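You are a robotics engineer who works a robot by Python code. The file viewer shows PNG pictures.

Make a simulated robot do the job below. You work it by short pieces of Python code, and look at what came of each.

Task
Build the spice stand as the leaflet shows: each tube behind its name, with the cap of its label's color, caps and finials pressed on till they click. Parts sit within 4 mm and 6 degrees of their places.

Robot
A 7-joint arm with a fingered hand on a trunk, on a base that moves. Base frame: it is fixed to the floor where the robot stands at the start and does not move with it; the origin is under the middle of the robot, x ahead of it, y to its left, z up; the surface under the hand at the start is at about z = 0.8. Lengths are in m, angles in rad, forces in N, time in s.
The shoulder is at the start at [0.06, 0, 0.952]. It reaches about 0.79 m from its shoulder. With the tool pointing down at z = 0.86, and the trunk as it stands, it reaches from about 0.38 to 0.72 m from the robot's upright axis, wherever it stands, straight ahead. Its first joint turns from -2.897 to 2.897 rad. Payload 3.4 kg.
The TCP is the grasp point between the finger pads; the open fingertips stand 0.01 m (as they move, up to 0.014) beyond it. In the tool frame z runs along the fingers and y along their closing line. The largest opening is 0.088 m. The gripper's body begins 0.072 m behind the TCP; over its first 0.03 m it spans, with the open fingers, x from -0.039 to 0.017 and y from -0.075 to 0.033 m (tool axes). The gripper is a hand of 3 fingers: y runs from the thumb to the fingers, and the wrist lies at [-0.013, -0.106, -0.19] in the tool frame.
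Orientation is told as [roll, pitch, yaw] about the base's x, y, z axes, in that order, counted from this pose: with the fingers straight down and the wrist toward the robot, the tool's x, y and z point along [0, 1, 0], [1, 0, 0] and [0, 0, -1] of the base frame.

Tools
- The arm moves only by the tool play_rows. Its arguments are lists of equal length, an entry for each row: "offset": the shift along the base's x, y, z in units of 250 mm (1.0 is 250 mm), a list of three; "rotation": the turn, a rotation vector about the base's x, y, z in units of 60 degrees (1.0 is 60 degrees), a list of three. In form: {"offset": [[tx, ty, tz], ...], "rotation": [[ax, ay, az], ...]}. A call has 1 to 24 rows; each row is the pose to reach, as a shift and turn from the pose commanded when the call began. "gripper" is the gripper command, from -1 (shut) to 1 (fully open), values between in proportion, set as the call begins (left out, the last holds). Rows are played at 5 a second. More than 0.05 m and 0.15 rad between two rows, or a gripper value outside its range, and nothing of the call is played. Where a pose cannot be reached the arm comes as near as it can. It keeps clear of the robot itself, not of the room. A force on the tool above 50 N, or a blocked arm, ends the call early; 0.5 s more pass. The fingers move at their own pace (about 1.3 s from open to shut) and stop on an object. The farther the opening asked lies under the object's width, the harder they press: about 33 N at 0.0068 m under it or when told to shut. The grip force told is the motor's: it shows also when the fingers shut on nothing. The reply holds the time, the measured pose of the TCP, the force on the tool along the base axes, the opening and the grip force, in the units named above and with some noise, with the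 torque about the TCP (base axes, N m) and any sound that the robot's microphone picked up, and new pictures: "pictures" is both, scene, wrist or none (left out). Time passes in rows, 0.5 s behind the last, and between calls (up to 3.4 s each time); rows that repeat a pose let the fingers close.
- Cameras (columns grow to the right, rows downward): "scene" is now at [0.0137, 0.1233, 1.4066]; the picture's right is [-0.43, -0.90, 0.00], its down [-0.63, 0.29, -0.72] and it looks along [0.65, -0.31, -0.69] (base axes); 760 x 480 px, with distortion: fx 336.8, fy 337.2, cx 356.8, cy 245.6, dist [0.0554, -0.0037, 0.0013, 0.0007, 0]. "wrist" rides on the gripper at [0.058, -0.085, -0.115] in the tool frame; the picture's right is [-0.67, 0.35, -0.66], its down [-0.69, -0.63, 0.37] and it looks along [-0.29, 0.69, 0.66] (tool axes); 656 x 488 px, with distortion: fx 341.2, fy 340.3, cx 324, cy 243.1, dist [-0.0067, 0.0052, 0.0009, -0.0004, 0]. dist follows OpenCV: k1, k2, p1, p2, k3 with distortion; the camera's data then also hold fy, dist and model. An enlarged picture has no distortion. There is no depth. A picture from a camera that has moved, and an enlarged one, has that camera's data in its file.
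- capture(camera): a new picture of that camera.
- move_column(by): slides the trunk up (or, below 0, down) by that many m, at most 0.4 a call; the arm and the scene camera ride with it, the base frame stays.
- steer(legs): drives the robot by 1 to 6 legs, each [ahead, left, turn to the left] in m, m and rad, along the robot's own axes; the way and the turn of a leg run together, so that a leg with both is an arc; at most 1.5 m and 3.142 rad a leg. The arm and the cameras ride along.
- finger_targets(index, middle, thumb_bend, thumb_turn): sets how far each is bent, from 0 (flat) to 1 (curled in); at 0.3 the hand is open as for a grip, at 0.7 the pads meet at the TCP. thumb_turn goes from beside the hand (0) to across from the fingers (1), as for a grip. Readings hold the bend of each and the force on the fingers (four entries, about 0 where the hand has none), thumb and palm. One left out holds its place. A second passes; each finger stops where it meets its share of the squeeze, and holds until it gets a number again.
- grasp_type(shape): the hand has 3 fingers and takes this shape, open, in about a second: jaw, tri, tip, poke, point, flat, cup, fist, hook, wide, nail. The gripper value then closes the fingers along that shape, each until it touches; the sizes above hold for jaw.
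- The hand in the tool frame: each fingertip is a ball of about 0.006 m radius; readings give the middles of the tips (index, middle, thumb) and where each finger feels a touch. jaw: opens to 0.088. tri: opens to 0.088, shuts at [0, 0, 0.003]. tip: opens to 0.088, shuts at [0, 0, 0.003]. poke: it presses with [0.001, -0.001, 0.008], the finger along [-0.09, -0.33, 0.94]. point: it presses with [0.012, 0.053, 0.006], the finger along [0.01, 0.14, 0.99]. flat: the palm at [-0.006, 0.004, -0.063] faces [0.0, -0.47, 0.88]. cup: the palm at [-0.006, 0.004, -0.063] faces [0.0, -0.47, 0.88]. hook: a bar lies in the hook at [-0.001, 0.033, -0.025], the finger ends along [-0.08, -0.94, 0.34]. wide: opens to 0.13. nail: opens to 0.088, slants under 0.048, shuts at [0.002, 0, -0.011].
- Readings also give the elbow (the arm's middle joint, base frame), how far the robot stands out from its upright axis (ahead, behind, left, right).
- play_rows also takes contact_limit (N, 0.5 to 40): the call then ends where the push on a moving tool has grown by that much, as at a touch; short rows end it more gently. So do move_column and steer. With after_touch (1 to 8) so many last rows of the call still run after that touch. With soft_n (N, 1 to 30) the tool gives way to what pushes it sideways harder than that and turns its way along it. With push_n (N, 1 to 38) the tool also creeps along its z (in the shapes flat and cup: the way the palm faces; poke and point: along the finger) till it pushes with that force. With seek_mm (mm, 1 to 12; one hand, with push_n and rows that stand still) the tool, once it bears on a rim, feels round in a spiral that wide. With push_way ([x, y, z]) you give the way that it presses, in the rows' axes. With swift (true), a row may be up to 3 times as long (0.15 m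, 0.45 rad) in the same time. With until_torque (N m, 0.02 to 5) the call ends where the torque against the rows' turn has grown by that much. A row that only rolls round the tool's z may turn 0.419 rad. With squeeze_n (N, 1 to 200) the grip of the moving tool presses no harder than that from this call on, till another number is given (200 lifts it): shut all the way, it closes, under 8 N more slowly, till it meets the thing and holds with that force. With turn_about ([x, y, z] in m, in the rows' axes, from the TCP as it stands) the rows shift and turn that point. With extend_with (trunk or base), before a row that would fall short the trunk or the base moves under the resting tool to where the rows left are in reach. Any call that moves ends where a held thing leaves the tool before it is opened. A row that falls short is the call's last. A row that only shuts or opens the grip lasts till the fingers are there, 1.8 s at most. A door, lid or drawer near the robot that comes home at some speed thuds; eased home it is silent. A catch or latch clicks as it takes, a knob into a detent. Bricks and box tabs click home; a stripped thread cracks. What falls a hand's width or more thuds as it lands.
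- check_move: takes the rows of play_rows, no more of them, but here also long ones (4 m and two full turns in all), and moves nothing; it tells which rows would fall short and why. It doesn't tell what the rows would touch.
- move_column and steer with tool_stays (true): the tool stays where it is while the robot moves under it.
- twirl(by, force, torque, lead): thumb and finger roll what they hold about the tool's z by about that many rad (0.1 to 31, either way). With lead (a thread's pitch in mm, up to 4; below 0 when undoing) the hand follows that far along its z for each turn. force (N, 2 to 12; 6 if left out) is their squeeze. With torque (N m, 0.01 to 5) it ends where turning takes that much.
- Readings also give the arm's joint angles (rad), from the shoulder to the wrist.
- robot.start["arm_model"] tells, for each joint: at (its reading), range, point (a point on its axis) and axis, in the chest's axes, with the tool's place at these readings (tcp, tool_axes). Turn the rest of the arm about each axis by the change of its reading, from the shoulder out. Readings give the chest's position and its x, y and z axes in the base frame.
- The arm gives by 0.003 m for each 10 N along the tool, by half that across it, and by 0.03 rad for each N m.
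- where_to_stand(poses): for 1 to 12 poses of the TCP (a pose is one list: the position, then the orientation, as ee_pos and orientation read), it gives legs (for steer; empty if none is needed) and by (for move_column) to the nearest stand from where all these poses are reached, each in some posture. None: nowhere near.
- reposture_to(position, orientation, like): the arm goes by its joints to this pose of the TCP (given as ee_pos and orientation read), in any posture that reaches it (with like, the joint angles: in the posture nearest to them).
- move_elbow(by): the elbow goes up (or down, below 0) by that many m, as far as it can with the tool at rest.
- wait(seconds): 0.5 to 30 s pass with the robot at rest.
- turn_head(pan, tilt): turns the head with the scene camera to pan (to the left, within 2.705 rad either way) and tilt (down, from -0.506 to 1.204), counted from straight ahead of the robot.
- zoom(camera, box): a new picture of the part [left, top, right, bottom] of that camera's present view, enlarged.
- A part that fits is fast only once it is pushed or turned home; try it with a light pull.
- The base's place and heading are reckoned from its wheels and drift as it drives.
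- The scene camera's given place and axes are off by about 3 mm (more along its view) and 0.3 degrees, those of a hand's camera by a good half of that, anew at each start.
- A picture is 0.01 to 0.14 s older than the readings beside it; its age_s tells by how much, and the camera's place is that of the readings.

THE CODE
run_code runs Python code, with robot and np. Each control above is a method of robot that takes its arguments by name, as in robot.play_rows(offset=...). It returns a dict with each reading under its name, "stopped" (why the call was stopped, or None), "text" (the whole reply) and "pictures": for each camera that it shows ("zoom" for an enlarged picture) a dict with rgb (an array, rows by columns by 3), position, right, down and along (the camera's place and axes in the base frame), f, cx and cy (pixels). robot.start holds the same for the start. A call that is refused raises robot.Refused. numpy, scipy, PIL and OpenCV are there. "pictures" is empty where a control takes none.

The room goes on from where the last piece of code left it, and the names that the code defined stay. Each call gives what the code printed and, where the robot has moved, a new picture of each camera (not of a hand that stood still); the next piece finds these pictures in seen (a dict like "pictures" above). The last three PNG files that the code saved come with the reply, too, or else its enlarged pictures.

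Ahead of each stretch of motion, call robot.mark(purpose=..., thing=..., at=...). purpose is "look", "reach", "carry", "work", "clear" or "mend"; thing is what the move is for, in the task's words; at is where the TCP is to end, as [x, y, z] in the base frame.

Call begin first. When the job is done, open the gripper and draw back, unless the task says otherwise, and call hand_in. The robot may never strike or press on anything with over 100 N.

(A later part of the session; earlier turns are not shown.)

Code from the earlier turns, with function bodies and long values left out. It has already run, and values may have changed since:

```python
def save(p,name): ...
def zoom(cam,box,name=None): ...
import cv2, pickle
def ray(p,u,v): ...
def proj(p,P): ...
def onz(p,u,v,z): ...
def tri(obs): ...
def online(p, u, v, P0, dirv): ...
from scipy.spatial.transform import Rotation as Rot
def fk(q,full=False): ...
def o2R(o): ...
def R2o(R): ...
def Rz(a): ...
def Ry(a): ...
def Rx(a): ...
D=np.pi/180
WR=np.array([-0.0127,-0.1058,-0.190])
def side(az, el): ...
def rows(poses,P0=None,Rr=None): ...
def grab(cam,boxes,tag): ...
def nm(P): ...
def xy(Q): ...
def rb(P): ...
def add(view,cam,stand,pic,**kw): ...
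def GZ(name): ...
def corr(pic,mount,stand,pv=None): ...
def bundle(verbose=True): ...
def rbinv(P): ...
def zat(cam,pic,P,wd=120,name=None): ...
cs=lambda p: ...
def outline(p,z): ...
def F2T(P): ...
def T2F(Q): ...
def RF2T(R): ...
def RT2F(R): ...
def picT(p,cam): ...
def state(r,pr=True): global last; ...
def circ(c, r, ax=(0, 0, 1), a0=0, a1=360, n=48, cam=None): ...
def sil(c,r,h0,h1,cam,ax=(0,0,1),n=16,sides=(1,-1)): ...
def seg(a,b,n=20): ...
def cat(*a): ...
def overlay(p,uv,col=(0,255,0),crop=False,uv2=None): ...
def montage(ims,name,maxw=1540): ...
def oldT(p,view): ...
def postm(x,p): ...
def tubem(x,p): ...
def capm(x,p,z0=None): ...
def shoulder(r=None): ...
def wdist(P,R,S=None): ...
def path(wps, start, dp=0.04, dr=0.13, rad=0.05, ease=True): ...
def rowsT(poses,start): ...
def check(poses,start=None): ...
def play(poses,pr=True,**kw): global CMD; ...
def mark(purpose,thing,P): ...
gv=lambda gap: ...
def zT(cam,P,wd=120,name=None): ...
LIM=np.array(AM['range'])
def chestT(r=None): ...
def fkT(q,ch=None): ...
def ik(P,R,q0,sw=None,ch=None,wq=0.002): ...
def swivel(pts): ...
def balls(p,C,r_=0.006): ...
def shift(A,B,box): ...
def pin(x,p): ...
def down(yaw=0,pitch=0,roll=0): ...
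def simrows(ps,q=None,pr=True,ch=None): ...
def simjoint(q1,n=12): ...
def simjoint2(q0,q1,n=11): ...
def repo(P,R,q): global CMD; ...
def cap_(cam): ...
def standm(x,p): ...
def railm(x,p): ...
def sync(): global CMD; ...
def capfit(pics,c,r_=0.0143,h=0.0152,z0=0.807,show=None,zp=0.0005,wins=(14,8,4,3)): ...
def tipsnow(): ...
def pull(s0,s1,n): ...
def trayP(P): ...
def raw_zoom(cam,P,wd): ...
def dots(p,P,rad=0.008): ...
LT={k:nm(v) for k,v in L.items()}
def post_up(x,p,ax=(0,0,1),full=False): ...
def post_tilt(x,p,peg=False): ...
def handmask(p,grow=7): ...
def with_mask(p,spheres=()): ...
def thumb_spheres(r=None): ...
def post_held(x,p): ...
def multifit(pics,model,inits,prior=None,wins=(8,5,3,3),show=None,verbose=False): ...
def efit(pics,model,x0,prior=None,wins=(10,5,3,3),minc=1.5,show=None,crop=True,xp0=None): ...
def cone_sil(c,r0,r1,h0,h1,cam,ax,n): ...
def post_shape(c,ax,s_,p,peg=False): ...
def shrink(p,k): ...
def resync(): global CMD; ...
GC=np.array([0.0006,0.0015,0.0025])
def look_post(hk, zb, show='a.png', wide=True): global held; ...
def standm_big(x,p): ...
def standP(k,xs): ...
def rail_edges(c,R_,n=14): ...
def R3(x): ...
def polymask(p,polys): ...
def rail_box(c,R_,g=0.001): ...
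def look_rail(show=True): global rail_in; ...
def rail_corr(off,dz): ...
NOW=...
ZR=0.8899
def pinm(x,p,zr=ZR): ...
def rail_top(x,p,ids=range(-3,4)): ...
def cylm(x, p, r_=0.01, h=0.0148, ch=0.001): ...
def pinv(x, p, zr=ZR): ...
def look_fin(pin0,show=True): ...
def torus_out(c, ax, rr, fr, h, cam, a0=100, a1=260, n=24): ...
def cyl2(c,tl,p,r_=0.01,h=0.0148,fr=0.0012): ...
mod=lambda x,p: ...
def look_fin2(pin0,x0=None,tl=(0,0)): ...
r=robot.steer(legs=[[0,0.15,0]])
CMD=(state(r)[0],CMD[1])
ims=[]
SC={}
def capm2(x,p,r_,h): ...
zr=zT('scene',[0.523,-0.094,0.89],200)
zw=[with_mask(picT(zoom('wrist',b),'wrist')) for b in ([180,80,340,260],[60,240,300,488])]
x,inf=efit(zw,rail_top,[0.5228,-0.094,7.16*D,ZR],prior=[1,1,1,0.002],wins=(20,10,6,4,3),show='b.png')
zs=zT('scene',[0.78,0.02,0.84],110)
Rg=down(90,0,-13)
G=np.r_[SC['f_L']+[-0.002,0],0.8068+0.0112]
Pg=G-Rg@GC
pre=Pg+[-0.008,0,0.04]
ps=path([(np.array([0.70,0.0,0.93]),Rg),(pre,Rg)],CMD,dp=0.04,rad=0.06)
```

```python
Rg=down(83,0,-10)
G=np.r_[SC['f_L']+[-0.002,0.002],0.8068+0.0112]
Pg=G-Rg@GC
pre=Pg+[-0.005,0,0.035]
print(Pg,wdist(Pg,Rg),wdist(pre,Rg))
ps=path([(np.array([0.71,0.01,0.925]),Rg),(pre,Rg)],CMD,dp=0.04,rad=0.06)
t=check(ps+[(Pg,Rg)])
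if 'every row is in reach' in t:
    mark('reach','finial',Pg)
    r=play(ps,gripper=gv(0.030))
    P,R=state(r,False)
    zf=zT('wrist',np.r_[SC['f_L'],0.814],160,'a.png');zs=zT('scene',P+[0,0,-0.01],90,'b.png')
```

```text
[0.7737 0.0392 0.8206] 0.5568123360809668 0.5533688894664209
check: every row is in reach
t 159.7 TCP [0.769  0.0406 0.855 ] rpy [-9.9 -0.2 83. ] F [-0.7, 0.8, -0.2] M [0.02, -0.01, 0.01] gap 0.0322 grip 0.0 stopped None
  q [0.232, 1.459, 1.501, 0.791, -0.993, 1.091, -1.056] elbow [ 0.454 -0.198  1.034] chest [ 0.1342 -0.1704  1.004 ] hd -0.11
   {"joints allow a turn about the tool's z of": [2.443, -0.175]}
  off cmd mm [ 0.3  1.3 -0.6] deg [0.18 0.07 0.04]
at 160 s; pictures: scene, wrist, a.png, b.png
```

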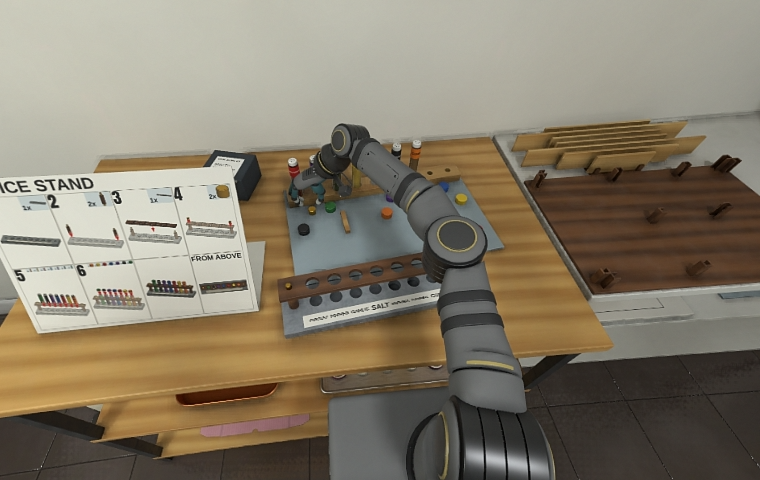

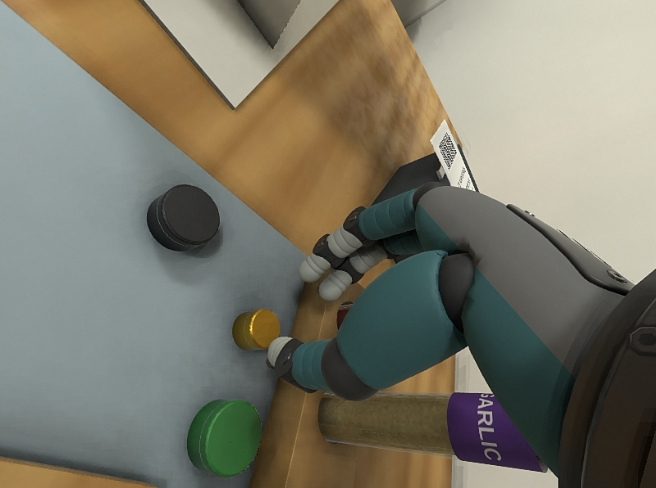

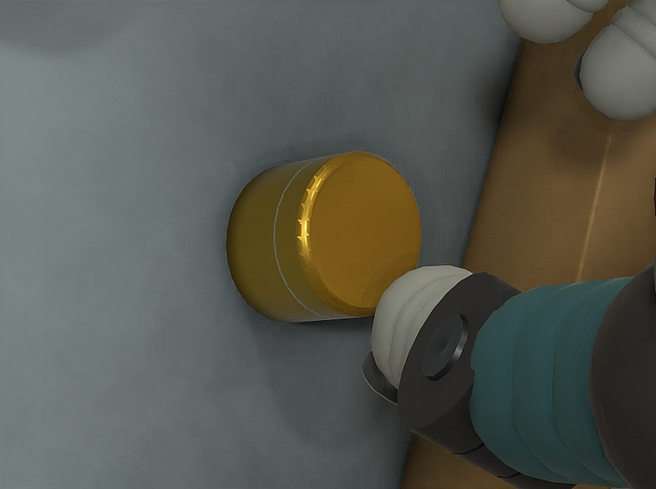

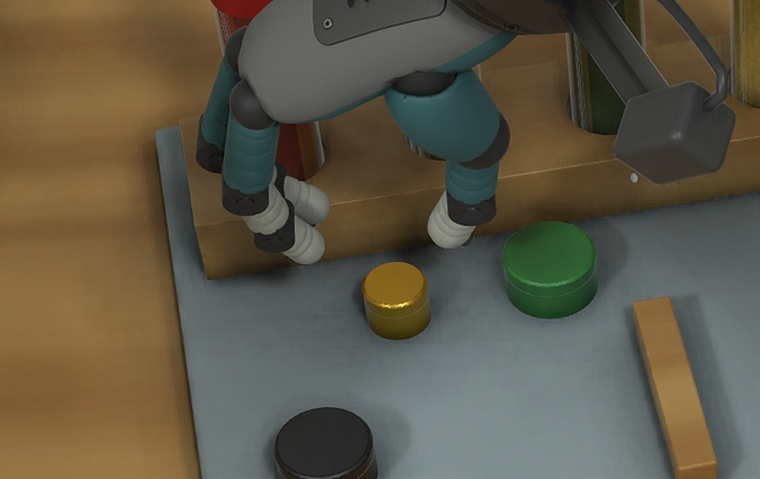

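```python
P,R=state(last,False)
def fit_disc(z_,c0,r_,h,z0=0.8067,zp=0.0008,tilt=False):
    best=[]
    for d in ([0,0],[0.002,0],[-0.002,0],[0,0.002],[0,-0.002]):
        x,inf=efit([z_],lambda x,p:capm2(x,p,r_,h),np.r_[np.array(c0)+d,z0],prior=[1,1,zp],wins=(24,14,8,4,3));best.append((inf['inl']*inf['n'],x,inf))
    best.sort(key=lambda a:-a[0]);return best[0][1:]
ims=[]
for k,r_,h in (('f_L',0.01,0.0149),('green',0.0143,0.0152),('black',0.0143,0.0152)):
    z_=with_mask(zT('wrist',np.r_[SC[k],0.814],130),thumb_spheres())
    x,inf=fit_disc(z_,SC[k],r_,h);print(k,x,inf,'vs scene',((x[:2]-SC[k])*1000).round(1));ims.append(overlay(z_,proj(z_,capm2(x,z_,r_,h)[0]),crop=True))
    if k=='f_L': xf=x
montage(ims,'a.png')
sp=onz(zs,634,178,0.82);z2=zT('scene',sp,30,'b.png')
```

```text
f_L [0.7751 0.0401 0.8058] {'n': 60, 'of': 68, 'inl': 0.93, 'med': 0.35} vs scene [-0.6  1.3]
green [ 0.7829 -0.0084  0.8068] {'n': 68, 'of': 68, 'inl': 0.68, 'med': 0.64} vs scene [-1.2  0.8]
black [0.7117 0.0615 0.8064] {'n': 68, 'of': 68, 'inl': 0.68, 'med': 0.49} vs scene [-0.8  0.9]
at 160 s; pictures: a.png, b.png
```

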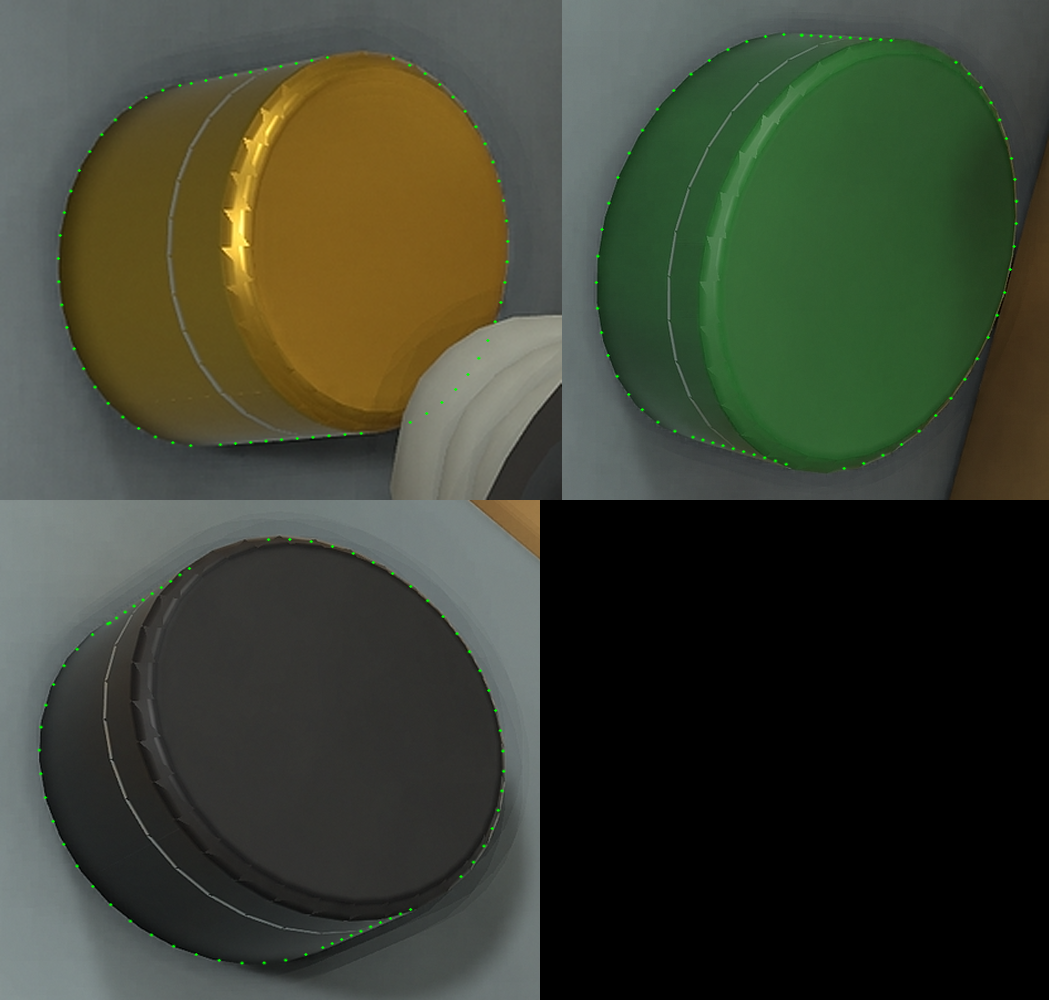

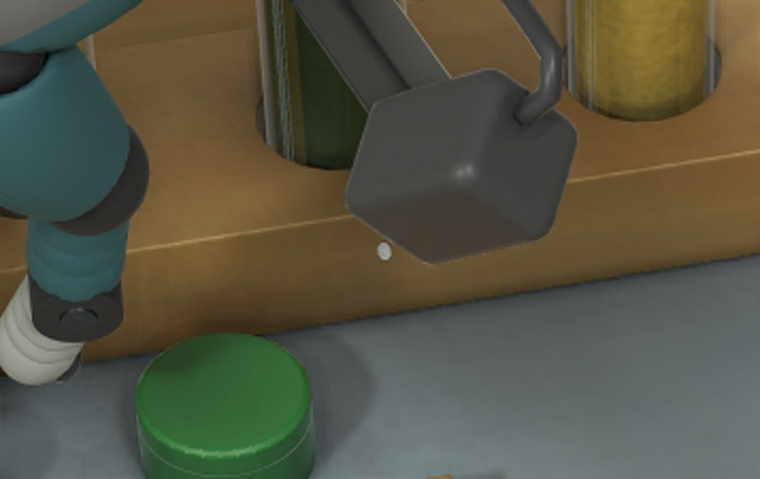

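```python
G=np.r_[xf[:2]+[-0.0008,0.0005],0.8064+0.0112]
Pg=G-Rg@GC;print(Pg)
mark('reach','finial',Pg)
r=play(path([(Pg+[-0.0005,0,0.012],Rg),(Pg,Rg)],CMD,dp=0.005,rad=0.008,ease=False),contact_limit=4)
P,R=state(r,False)
zf=zT('wrist',P,160,'a.png');zs=zT('scene',P+[0,0,0.0],70,'b.png')
```

```text
[0.7743 0.0391 0.8202]
t 161.9 TCP [0.7757 0.0405 0.8193] rpy [-9.9 -0.2 83. ] F [0.3, 0.3, 0.6] M [0.0, -0.01, 0.03] gap 0.0322 grip 0.1 stopped None
  q [0.202, 1.52, 1.475, 0.735, -0.99, 1.051, -1.114] elbow [ 0.456 -0.187  1.014] chest [ 0.1345 -0.1707  1.0027] hd -0.11
   {"joints allow a turn about the tool's z of": [0.698, 0.0]}
  off cmd mm [ 1.5  1.4 -0.9] deg [0.18 0.07 0.04]
at 162 s; pictures: scene, wrist, a.png, b.png
```

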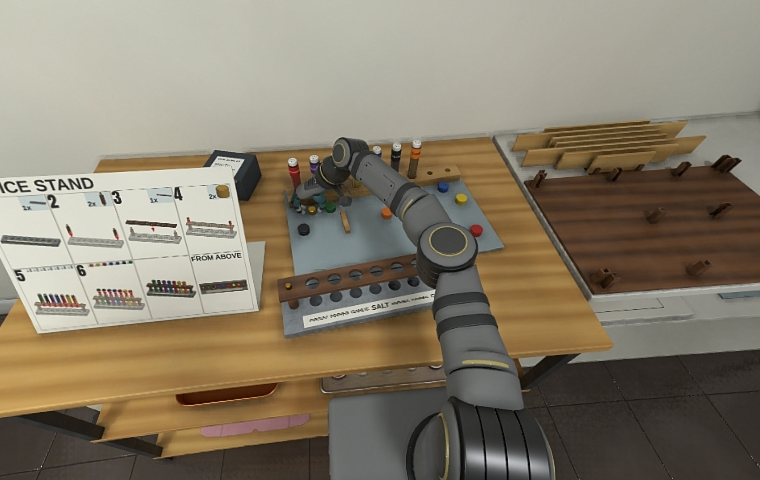

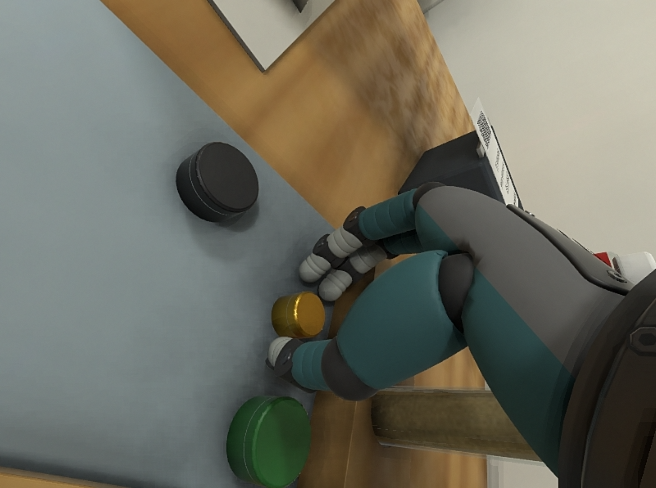

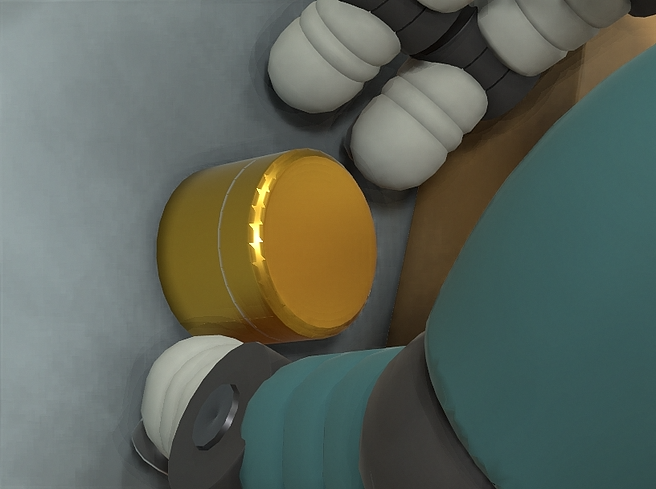

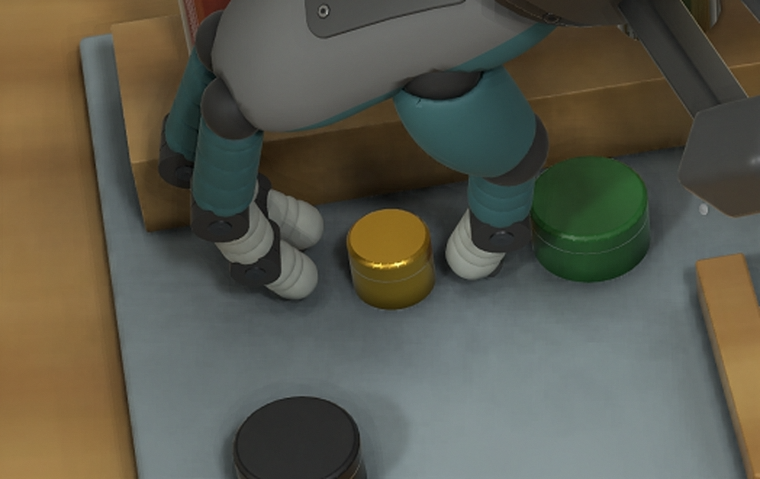

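```python
mark('reach','finial',CMD[0])
r=play([CMD],gripper=-1,squeeze_n=16)
P,R=state(r,False);print(r['fingertips'],r['finger forces'])
zf=zT('wrist',P,110,'a.png');zs=zT('scene',P+[0,0,0.0],40,'b.png')
```

```text
t 163.8 TCP [0.776  0.0401 0.8192] rpy [-9.9 -0.2 83. ] F [-0.3, 0.2, 0.1] M [-0.01, -0.01, 0.0] gap 0.0128 grip 16.2 stopped None
  q [0.202, 1.522, 1.475, 0.733, -0.99, 1.052, -1.115] elbow [ 0.456 -0.187  1.014] chest [ 0.1345 -0.1707  1.0027] hd -0.11
   {'mean force': [-0.06, 0.11, 0.02], 'touch': [[0.0067, 0.0079, 0.0026], [-0.0051, 0.0082, 0.0017], [0.0002, -0.0105, 0.0022]], "joints allow a turn about the tool's z of": [0.698, 0.0]}
  off cmd mm [ 1.7  1.1 -1. ] deg [0.18 0.07 0.04]
[[0.0081, 0.011, 0.0022], [-0.0088, 0.0111, 0.0031], [0.0004, -0.013, 0.0023]] [7.9, 7.1, 0.0, 0.1, 13.8, 0.0]
at 164 s; pictures: scene, wrist, a.png, b.png
```

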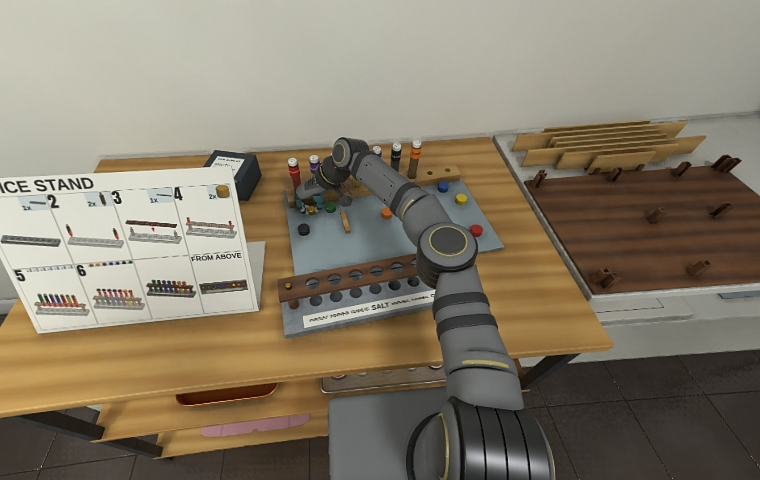

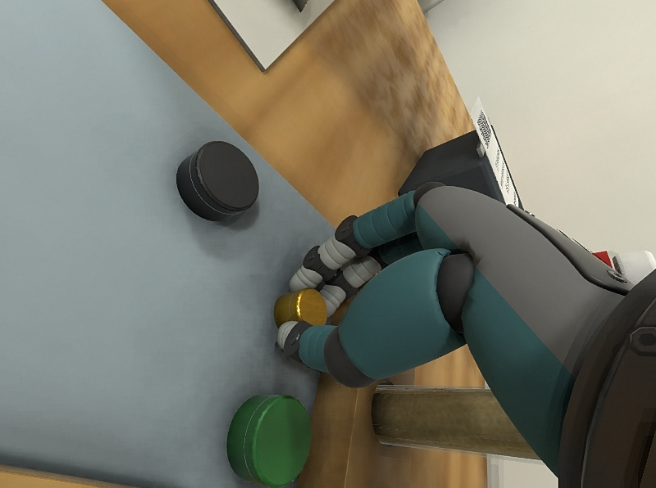

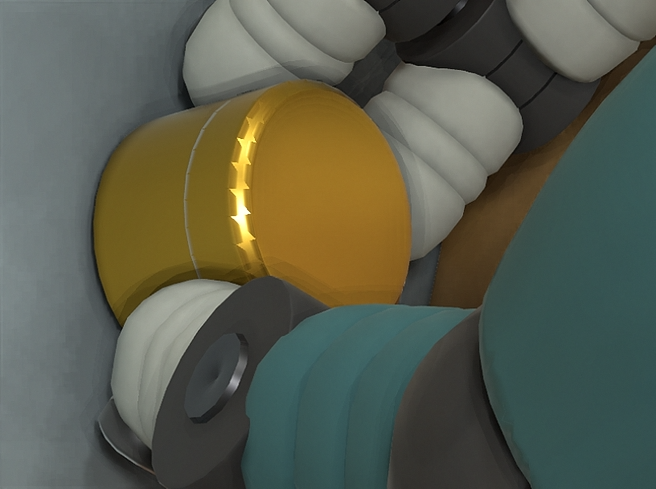

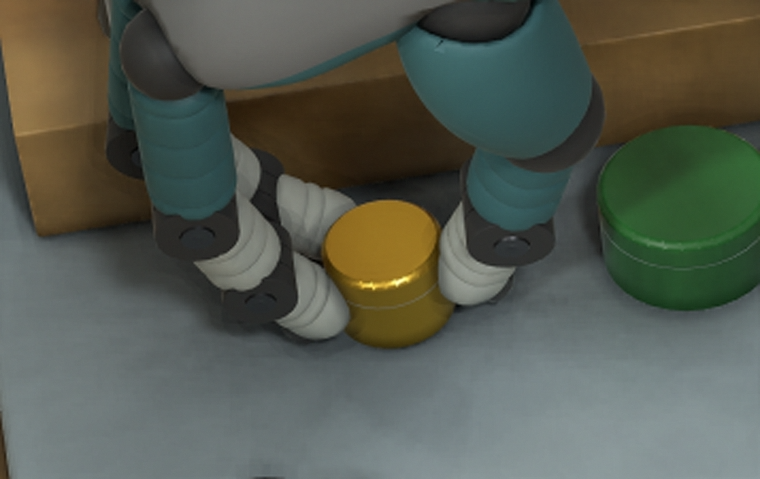

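```python
def fit_held(c0,r_,h,tl0=(0,0),use_scene=True,dsc=(0.001,-0.001,0.0005),wd=110,zp=0.0006,show='a.png'):
    zf=with_mask(zT('wrist',c0+[0,0,0.004],wd),thumb_spheres());zf['k']=0;pics=[zf]
    if use_scene:
        zs=zT('scene',c0+np.array(dsc)+[0,0,0.003],int(wd*0.27));zs['k']=1;pics.append(zs)
    mod=lambda x,p:cyl2(x[3*p['k']:3*p['k']+3],x[6:8],p,r_,h);best=[]
    for d in ([0,0],[0.0012,0],[-0.0012,0],[0,0.0012],[0,-0.0012]):
        d=np.r_[d,0]
        x,inf=efit(pics,mod,np.r_[c0+d,c0+d+dsc,tl0],prior=[1,1,zp,1,1,zp,0.3,0.3],wins=(18,12,8,6,4,3));best.append((inf['inl']*inf['n'],x,inf))
    best.sort(key=lambda a:-a[0]);x,inf=best[0][1:]
    print('held',x[:6],(x[6:8]/D).round(1),inf)
    if show: montage([overlay(z_,proj(z_,mod(x,z_)[0])) for z_ in pics],show)
    return x,pics
x,_=fit_held(np.r_[xf[:2],0.8062],0.01,0.0149)
P,R=state(last,False)
fin_in=R.T@(x[:3]-P);fin_ax=R.T@Rot.from_rotvec([x[6],x[7],0]).apply([0,0,1.]);print(fin_in,fin_ax)
Rc=Rz(-8*D)@CMD[1]
tgt=np.array([0.5005,0.0812,0.898+0.008])-Rc@fin_in
ps=path([(CMD[0]+[-0.004,0,0.04],CMD[1]),(np.array([0.66,0.05,0.93]),Rc),(np.array([0.54,0.075,0.935]),Rc),(tgt,Rc)],CMD,dp=0.04,rad=0.05)
simrows(ps);check(ps)
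# leaflet's right edge
ps_=cap_('scene');print(onz(ps_,259,310,0.80),onz(ps_,232,168,1.08))
```

```text
held [0.7745 0.0412 0.8052 0.7767 0.0397 0.8065] [-2.8 -0.7] {'n': 108, 'of': 136, 'inl': 0.85, 'med': 0.41}
[0.004  0.0009 0.0135] [-0.1546  0.05   -0.9867]
[0.772 0.039 0.84 ] [ 0.22  1.48  1.48  0.77 -0.99  1.07 -1.08] elb [ 0.456 -0.195  1.024] sw -83 err 0.0
[0.757 0.04  0.865] [ 0.3   1.41  1.48  0.94 -0.99  1.05 -0.96] elb [ 0.451 -0.216  1.041] sw -81 err 0.0
[0.721 0.044 0.892] [ 0.45  1.31  1.49  1.24 -1.01  0.97 -0.75] elb [ 0.437 -0.251  1.068] sw -77 err 0.0
[0.687 0.047 0.912] [ 0.55  1.21  1.51  1.45 -1.02  0.91 -0.59] elb [ 0.421 -0.27   1.093] sw -73 err 0.0
[0.652 0.053 0.926] [ 0.64  1.12  1.54  1.63 -1.03  0.86 -0.43] elb [ 0.404 -0.284  1.116] sw -68 err 0.0
[0.614 0.06  0.932] [ 0.71  1.05  1.59  1.79 -1.03  0.81 -0.32] elb [ 0.388 -0.293  1.133] sw -65 err 0.0
[0.571 0.069 0.933] [ 0.79  0.98  1.65  1.96 -1.05  0.75 -0.19] elb [ 0.37  -0.299  1.151] sw -61 err 0.0
[0.532 0.076 0.931] [ 0.85  0.91  1.71  2.1  -1.06  0.7  -0.07] elb [ 0.354 -0.301  1.166] sw -56 err 0.0
[0.513 0.079 0.924] [ 0.88  0.88  1.73  2.17 -1.08  0.66 -0.  ] elb [ 0.346 -0.301  1.174] sw -54 err 0.0
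[0.502 0.08  0.92 ] [ 0.89  0.86  1.74  2.21 -1.1   0.63  0.04] elb [ 0.342 -0.3    1.178] sw -52 err 0.0
check: every row is in reach
[0.5081 0.1568 0.8   ] [0.628  0.1472 1.08  ]
at 164 s; pictures: scene, wrist, a.png
```

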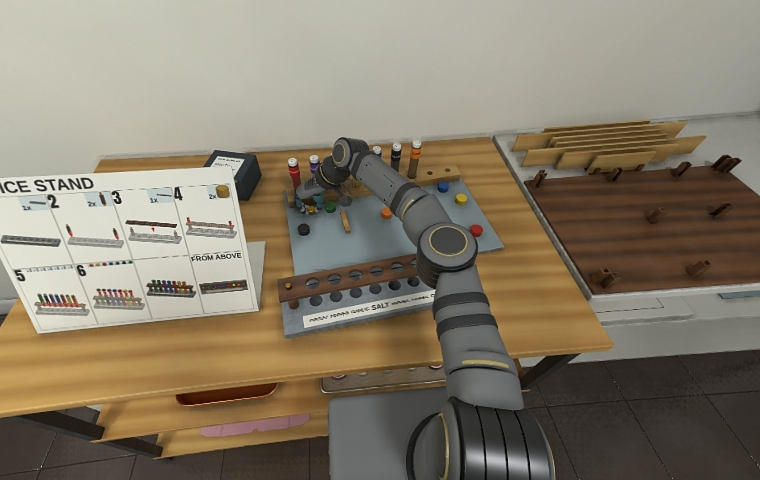

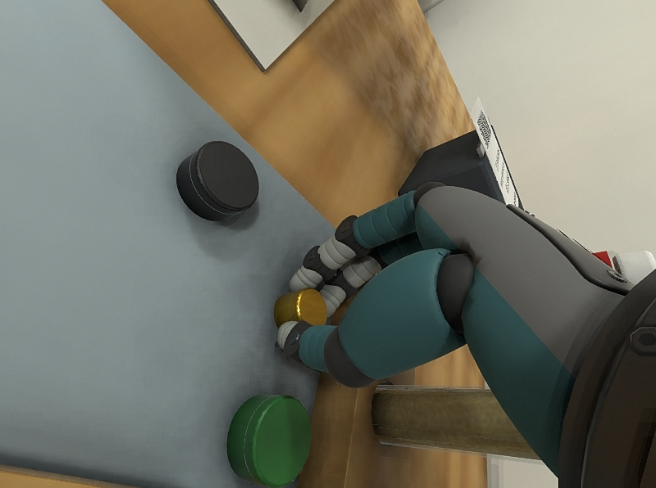

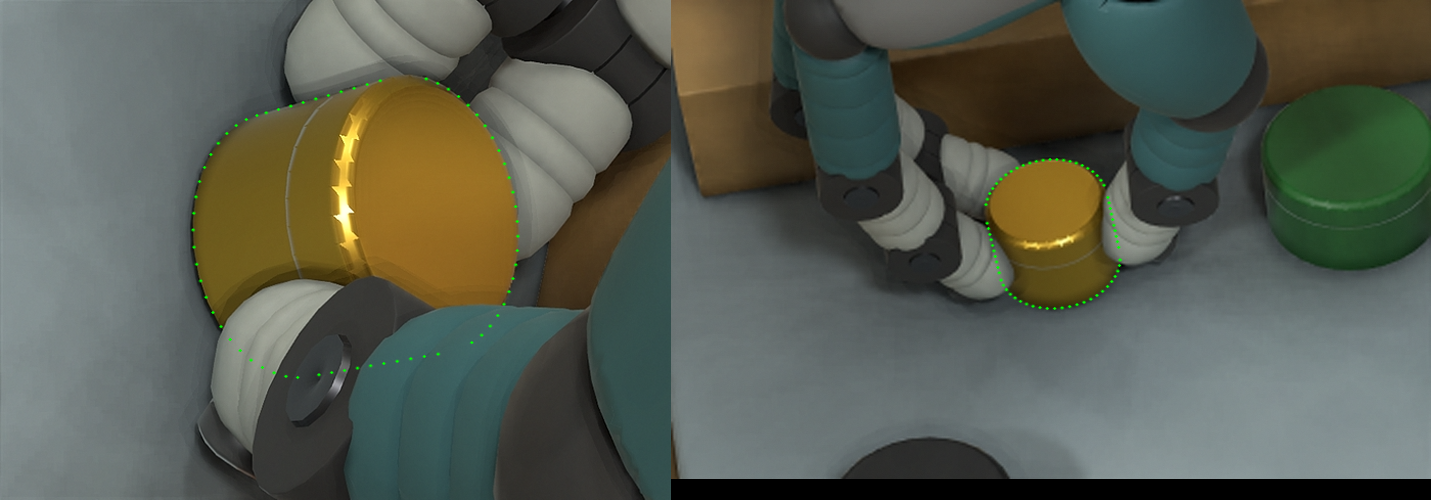

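```python
def level(Rt,ax_in):
    a=Rt@ax_in;v=np.cross(a,[0,0,1.]);s_=np.linalg.norm(v)
    return Rot.from_rotvec(v/max(s_,1e-9)*np.arcsin(min(s_,1))).as_matrix()@Rt
Rc=level(Rz(-8*D)@CMD[1],fin_ax)
tgt=np.array([0.5005,0.0812,0.898+0.007])-Rc@fin_in
ps=path([(CMD[0]+[-0.004,0,0.04],CMD[1]),(np.array([0.66,0.05,0.93]),Rc),(np.array([0.54,0.075,0.935]),Rc),(tgt,Rc)],CMD,dp=0.04,rad=0.05)
mark('carry','finial',tgt)
r=play(ps)
P,R=state(r,False)
a0=R@fin_ax
x,pics=fit_held(P+R@fin_in,0.01,0.0149,tl0=(-a0[1],a0[0]))
```

```text
t 166.3 TCP [0.502  0.0812 0.9191] rpy [-9.2 -2.8 75. ] F [-0.3, 0.3, -0.1] M [-0.02, 0.02, -0.01] gap 0.0135 grip 16.1 stopped None
  q [0.916, 0.934, 1.751, 2.241, -1.168, 0.62, 0.068] elbow [ 0.346 -0.315  1.165] chest [ 0.1345 -0.1708  1.005 ] hd -0.12
   {'touch': [[0.006, 0.0082, 0.0027], [-0.0055, 0.0086, 0.0014], [0.0003, -0.0093, 0.0008]], "joints allow a turn about the tool's z of": [4.189, -3.142]}
  off cmd mm [0.2 1.9 0.2] deg [-0.18 -0.22  0.03]
held [0.5025 0.0824 0.906  0.5035 0.0808 0.9053] [ 0.3 -2.5] {'n': 94, 'of': 136, 'inl': 0.86, 'med': 0.37}
at 166 s; pictures: scene, wrist, a.png
```

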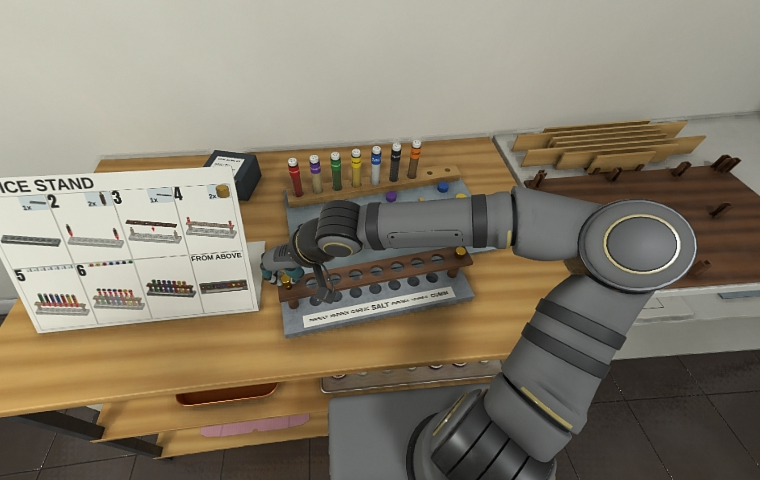

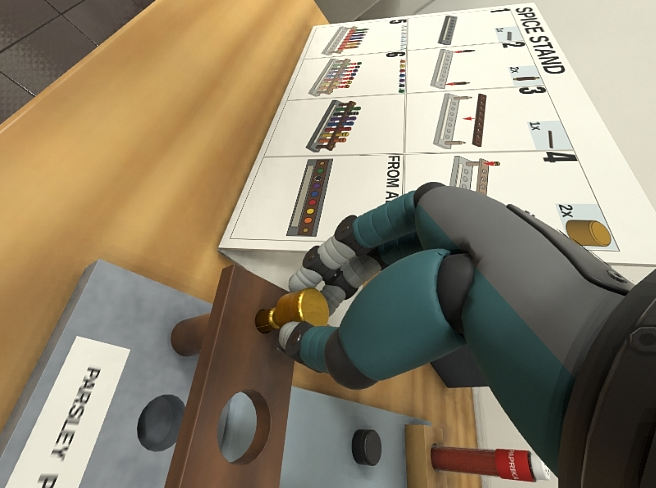

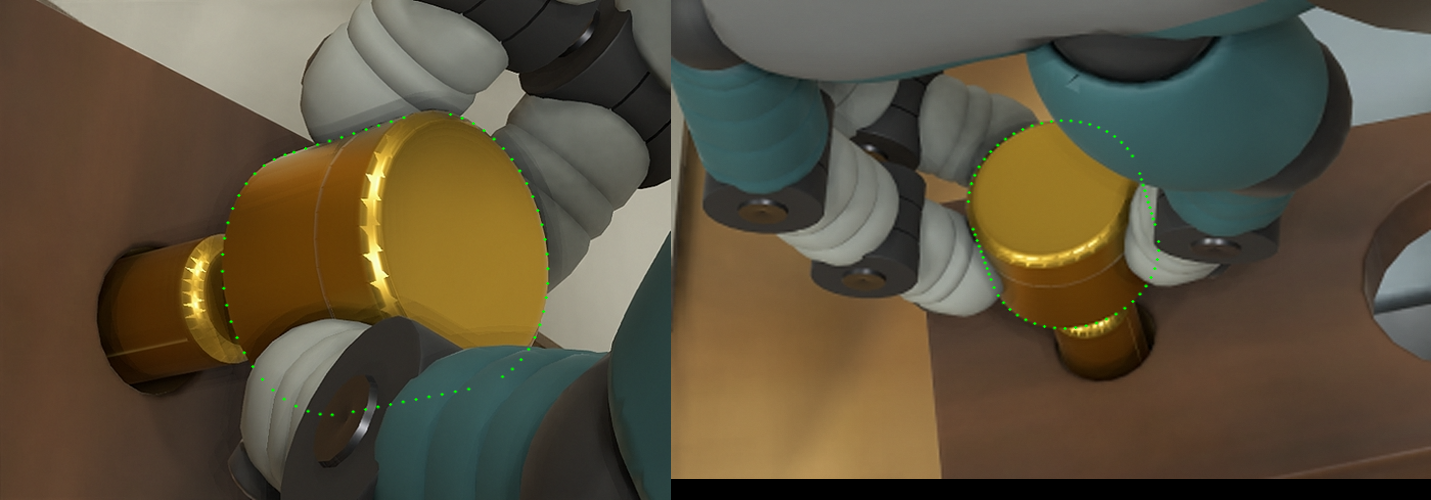

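```python
ims=[];offs=[]
for z_ in pics:
    k=z_['k'];best=[]
    for d in ([0,0],[0.0015,0],[-0.0015,0],[0,0.0015],[0,-0.0015]):
        y,i2=efit([z_],pinv,np.array([0.5005,0.0812])+d,wins=(14,8,4,3));best.append((i2['inl']*i2['n'],y,i2))
    best.sort(key=lambda a:-a[0]);y,i2=best[0][1:];v=x[3*k:3*k+3]-z_['position'];v/=np.linalg.norm(v)
    print(y,i2,'pin-fin',((y-x[3*k:3*k+2])*1000).round(1),v.round(2));offs.append((y-x[3*k:3*k+2],v))
    ims.append(overlay(z_,proj(z_,cyl2(x[3*k:3*k+3],x[6:8],z_,0.01,0.0149)[0]),uv2=proj(z_,pinv(y,z_)[0])))
montage(ims,'a.png')
```

```text
[0.5016 0.0821] {'n': 26, 'of': 26, 'inl': 0.96, 'med': 0.4} pin-fin [-1.  -0.3] [ 0.61  0.41 -0.68]
[0.4986 0.0793] {'n': 26, 'of': 26, 'inl': 0.77, 'med': 0.4} pin-fin [-4.9 -1.5] [ 0.54  0.15 -0.83]
at 166 s; pictures: a.png
```

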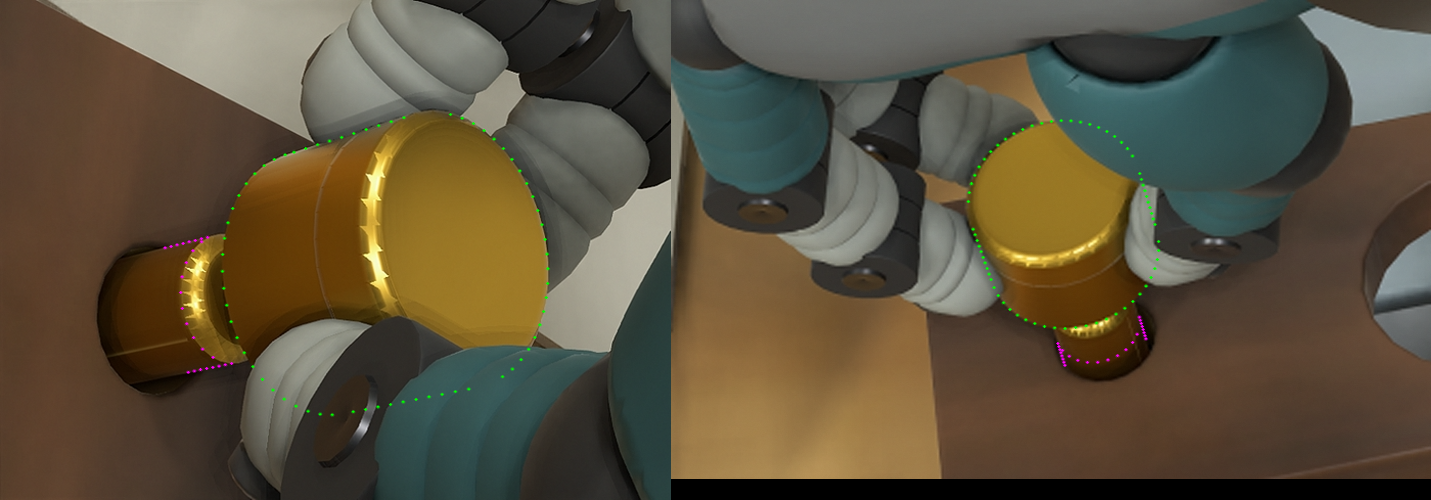

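```python
P,R=state(last,False);arm=x[:3]-P
dR=Rot.from_rotvec([-x[6],-x[7]*0.8,0]).as_matrix();Rc=dR@CMD[1]
P0=CMD[0]+arm-dR@arm+np.array([-0.0010,-0.0002,0])
mark('work','finial',P0+[0,0,-0.017])
ps=[(P0+[0,0,-0.002],Rc),(P0+[0,0,-0.004],Rc)]+[(P0+[0,0,-0.005-0.002*i],Rc) for i in range(0,7)]
r=play(ps,contact_limit=8)
P,R=state(r,False)
zf=zT('wrist',P+[0,0,-0.010],130,'a.png');zs=zT('scene',P+[0,0,-0.012],40,'b.png')
```

```text
t 168.4 TCP [0.5007 0.079  0.9033] rpy [-7. -2. 75.] F [0.0, 0.3, 1.4] M [0.04, -0.02, 0.0] gap 0.0134 grip 15.5 stopped None
  q [0.883, 0.949, 1.689, 2.232, -1.164, 0.607, 0.058] elbow [ 0.354 -0.312  1.159] chest [ 0.1345 -0.1708  1.0051] hd -0.11
   {'touch': [[0.0065, 0.0082, 0.0027], [-0.0058, 0.0083, 0.0022], [-0.0001, -0.0097, 0.0012]], "joints allow a turn about the tool's z of": [4.189, -3.142]}
  off cmd mm [-0.6 -0.1  1.4] deg [-0.08  0.08  0.07]
at 168 s; pictures: scene, wrist, a.png, b.png
```

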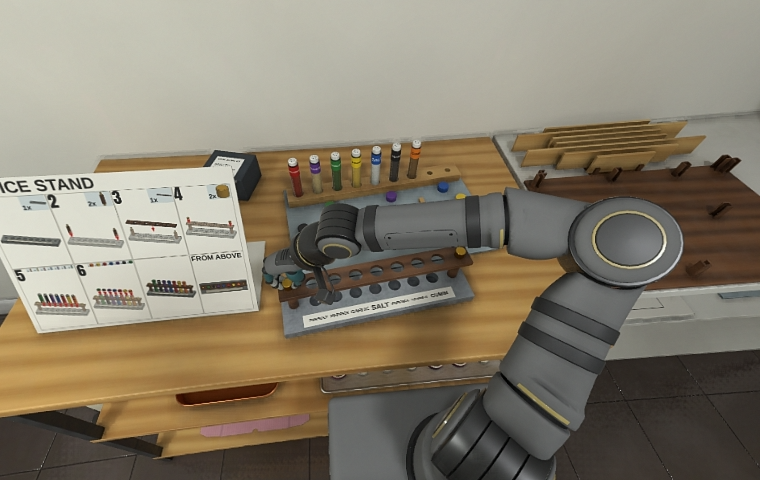

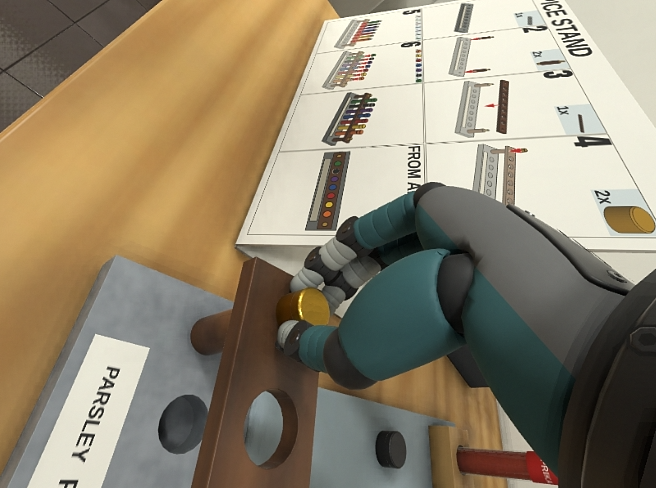

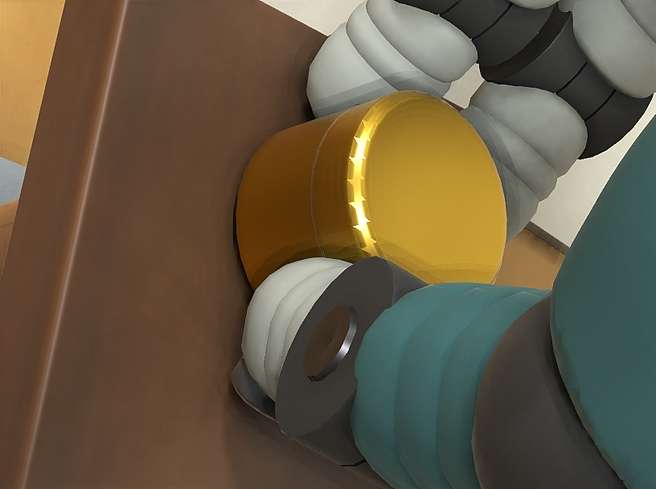

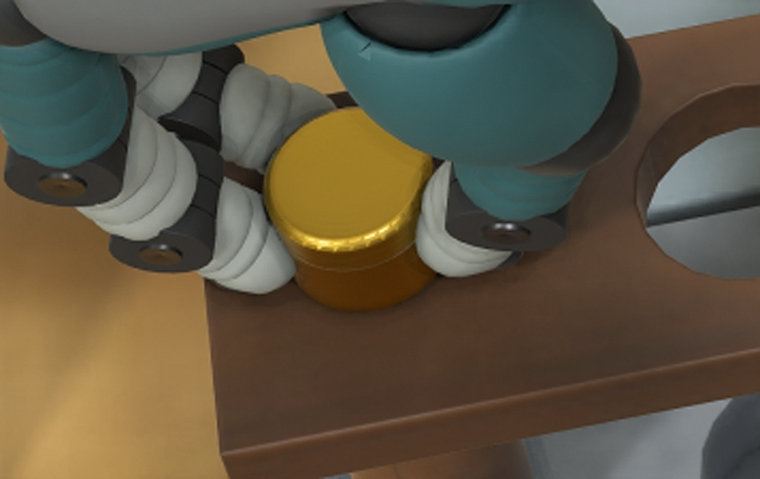

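```python
P1=CMD[0].copy()
mark('work','finial',P1+[0,0,-0.0025])
r=play([(P1+[0,0,-0.0012],Rc),(P1+[0,0,-0.0025],Rc)],contact_limit=12)
P,R=state(r,False)
zf=zT('wrist',P+[0,0,-0.010],130,'a.png');zs=zT('scene',P+[0,0,-0.012],40,'b.png')
```

```text
t 169.1 TCP [0.5008 0.0798 0.9029] rpy [-7.  -2.  74.8] F [-1.6, -1.1, 7.8] M [-0.03, 0.04, 0.0] gap 0.0134 grip 16.0 stopped None
  q [0.88, 0.949, 1.682, 2.232, -1.168, 0.6, 0.058] elbow [ 0.354 -0.31   1.159] chest [ 0.1339 -0.1712  1.0052] hd -0.11
   {'touch': [[0.0067, 0.0088, 0.0051], [-0.0059, 0.0074, 0.002], [0.0014, -0.0107, 0.0015]], "joints allow a turn about the tool's z of": [4.189, -3.142], 'heard': 'snap'}
  off cmd mm [-0.5  0.7  3.5] deg [-0.08  0.08 -0.04]
at 169 s; pictures: scene, wrist, a.png, b.png
```

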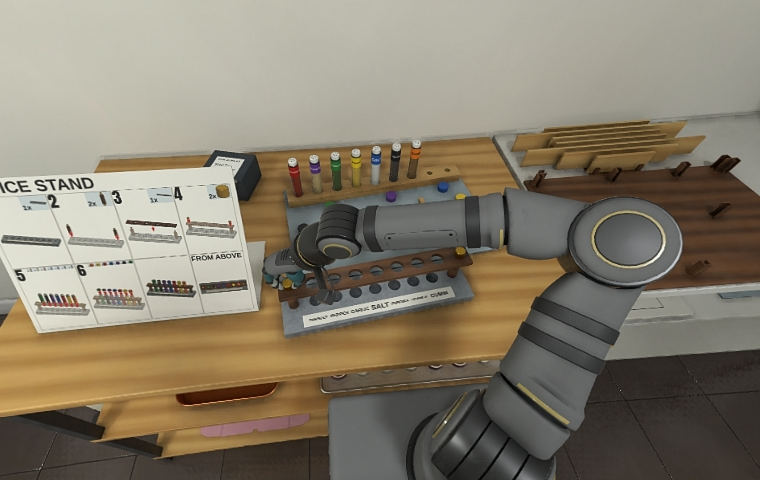

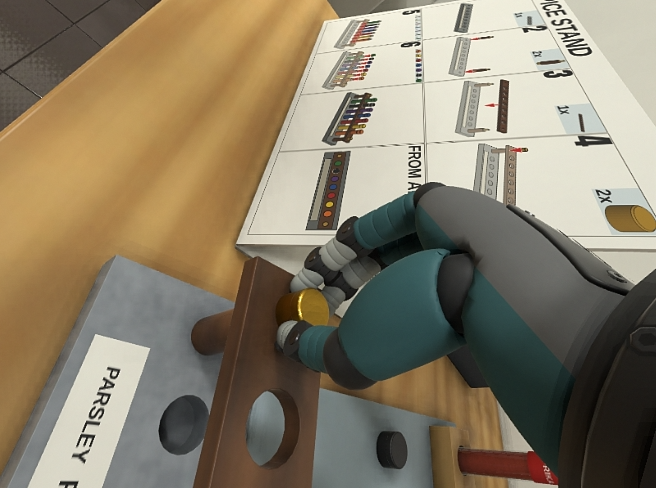

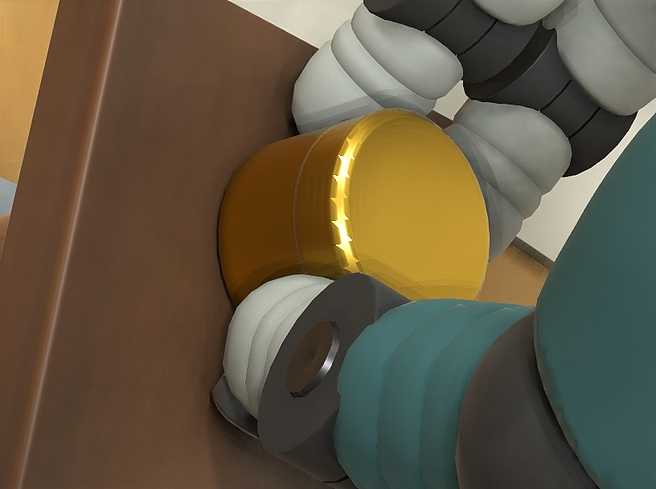

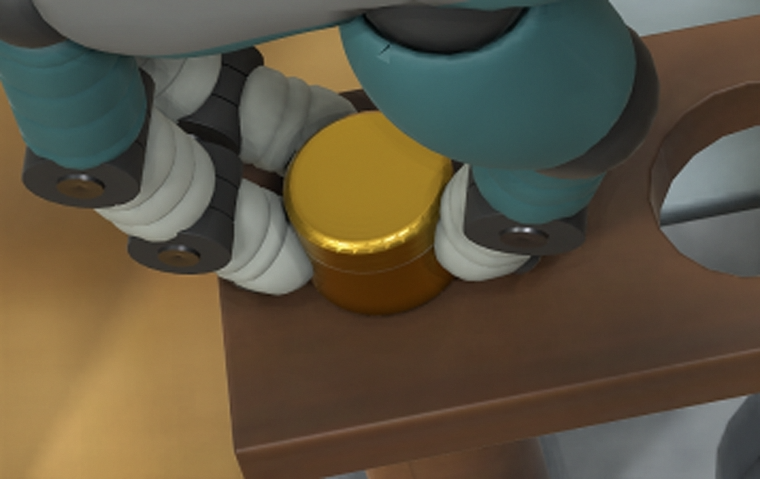

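```python
SLOT=dict(parsley=1,pepper=2,garlic=3,salt=4,paprika=5,cornmeal=6,cumin=7)
def tiltR(psi,tn,tm):
    # hand at yaw psi, wrist leaned toward -n by tn deg and toward +m by tm deg
    return Rot.from_rotvec([-tm*D,-tn*D,0]).as_matrix()@down(psi,0,0)
print(WR,LIM)
def best_for(k,S,zg=0.921,tmax=8):
    a=np.r_[SC[k],zg];b=np.r_[LT[f'b_{SLOT[k]}'][:2],zg-0.004];out=[]
    for psi in range(-18,38,5):
        for tn in np.arange(0,tmax+0.1,1.0):
            R_=tiltR(psi,tn,0)
            far=max(wdist(a,R_,S),wdist(a+[0,0,0.028],R_,S));near=wdist(b,R_,S)
            out.append((min(0.566-far,(near-0.247)*0.7),psi,tn,round(far,3),round(near,3)))
    return max(out)
for zs_ in (0.96,1.005,1.05):
  for mb in (-0.32,-0.25,-0.17,-0.1,0.0):
    S=np.array([0.194,mb,zs_]);print(zs_,mb,[(k[:3],round(b[0]*1000),b[1],int(b[2])) for k in SLOT for b in [best_for(k,S)]])
```

```text
[-0.0127 -0.1058 -0.19  ] [[-2.8623  2.8623]
 [-1.4661  2.0595]
 [-2.5656  2.5656]
 [ 0.0349  2.5656]
 [-2.8623  2.8623]
 [-2.0071  2.0071]
 [-3.002   3.002 ]]
0.96 -0.32 [('par', -34, 17, 8), ('pep', -5, 2, 8), ('gar', -51, 22, 8), ('sal', -10, 7, 8), ('pap', -71, 27, 8), ('cor', -20, 12, 8), ('cum', -2, 2, 8)]
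0.96 -0.25 [('par', -8, 12, 8), ('pep', 5, -3, 8), ('gar', -21, 17, 8), ('sal', 5, 2, 8), ('pap', -37, 22, 8), ('cor', 1, 7, 8), ('cum', 2, -8, 8)]
0.96 -0.17 [('par', 13, 7, 8), ('pep', 8, -8, 8), ('gar', 5, 2, 8), ('sal', 7, -18, 7), ('pap', -4, 12, 8), ('cor', 8, 17, 8), ('cum', -1, -13, 8)]
0.96 -0.1 [('par', 18, -18, 8), ('pep', 2, -18, 8), ('gar', 6, 27, 6), ('sal', 2, -18, 5), ('pap', 14, 22, 8), ('cor', 15, 12, 8), ('cum', -12, -18, 8)]
0.96 0.0 [('par', 4, -18, 2), ('pep', -18, -18, 8), ('gar', 15, 27, 8), ('sal', 1, -18, 8), ('pap', 33, 12, 8), ('cor', 16, -13, 8), ('cum', -41, -18, 8)]
1.005 -0.32 [('par', -23, 17, 8), ('pep', 6, 7, 8), ('gar', -40, 22, 8), ('sal', 1, 7, 8), ('pap', -61, 27, 8), ('cor', -9, 12, 8), ('cum', 5, -13, 8)]
1.005 -0.25 [('par', 3, 12, 8), ('pep', 17, -3, 8), ('gar', -10, 17, 8), ('sal', 14, -8, 8), ('pap', -26, 22, 8), ('cor', 0, 32, 8), ('cum', 0, -18, 5)]
1.005 -0.17 [('par', 23, -3, 8), ('pep', 18, -18, 8), ('gar', 3, -18, 8), ('sal', 5, -18, 3), ('pap', -2, 32, 8), ('cor', 8, 32, 8), ('cum', -1, 7, 7)]
1.005 -0.1 [('par', 14, -18, 4), ('pep', 0, -18, 4), ('gar', 2, 32, 3), ('sal', -2, -18, 1), ('pap', 14, 37, 8), ('cor', 16, 22, 8), ('cum', -1, -18, 8)]
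1.005 0.0 [('par', -6, 22, 1), ('pep', -20, -18, 5), ('gar', 14, 37, 8), ('sal', 0, 7, 8), ('pap', 36, 22, 8), ('cor', 27, -8, 8), ('cum', -30, -18, 8)]
1.05 -0.32 [('par', -15, 17, 8), ('pep', 14, 7, 8), ('gar', -33, 22, 8), ('sal', 9, 7, 8), ('pap', -54, 27, 8), ('cor', -3, 7, 8), ('cum', 4, -18, 6)]
1.05 -0.25 [('par', 11, 12, 8), ('pep', 25, -3, 8), ('gar', -2, 17, 8), ('sal', 15, -18, 8), ('pap', -19, 22, 8), ('cor', -2, 32, 5), ('cum', -2, -18, 2)]
1.05 -0.17 [('par', 26, -13, 8), ('pep', 16, -18, 6), ('gar', 1, -18, 5), ('sal', 2, -18, 0), ('pap', -1, 37, 6), ('cor', 7, 37, 7), ('cum', -2, 12, 6)]
1.05 -0.1 [('par', 11, -18, 1), ('pep', -3, -18, 1), ('gar', 0, 32, 0), ('sal', -6, 37, 8), ('pap', 13, 37, 6), ('cor', 16, 27, 7), ('cum', 2, -3, 8)]
1.05 0.0 [('par', -8, 32, 1), ('pep', -23, -18, 1), ('gar', 12, 37, 5), ('sal', -1, 12, 7), ('pap', 37, 32, 8), ('cor', 29, 2, 8), ('cum', -23, -18, 8)]
at 169 s; pictures: none, as the robot has not moved
```

```python
a=zoom('wrist',[310,20,430,110])['rgb'];b=zoom('wrist',[300,80,420,170])['rgb']
montage([np.rot90(a,1).copy(),np.rot90(b,1).copy()],'a.png')
zoom('scene',[20,258,160,335],'b.png');zoom('scene',[135,250,262,320],'c.png');
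```

```text
at 169 s; pictures: a.png, b.png, c.png
```

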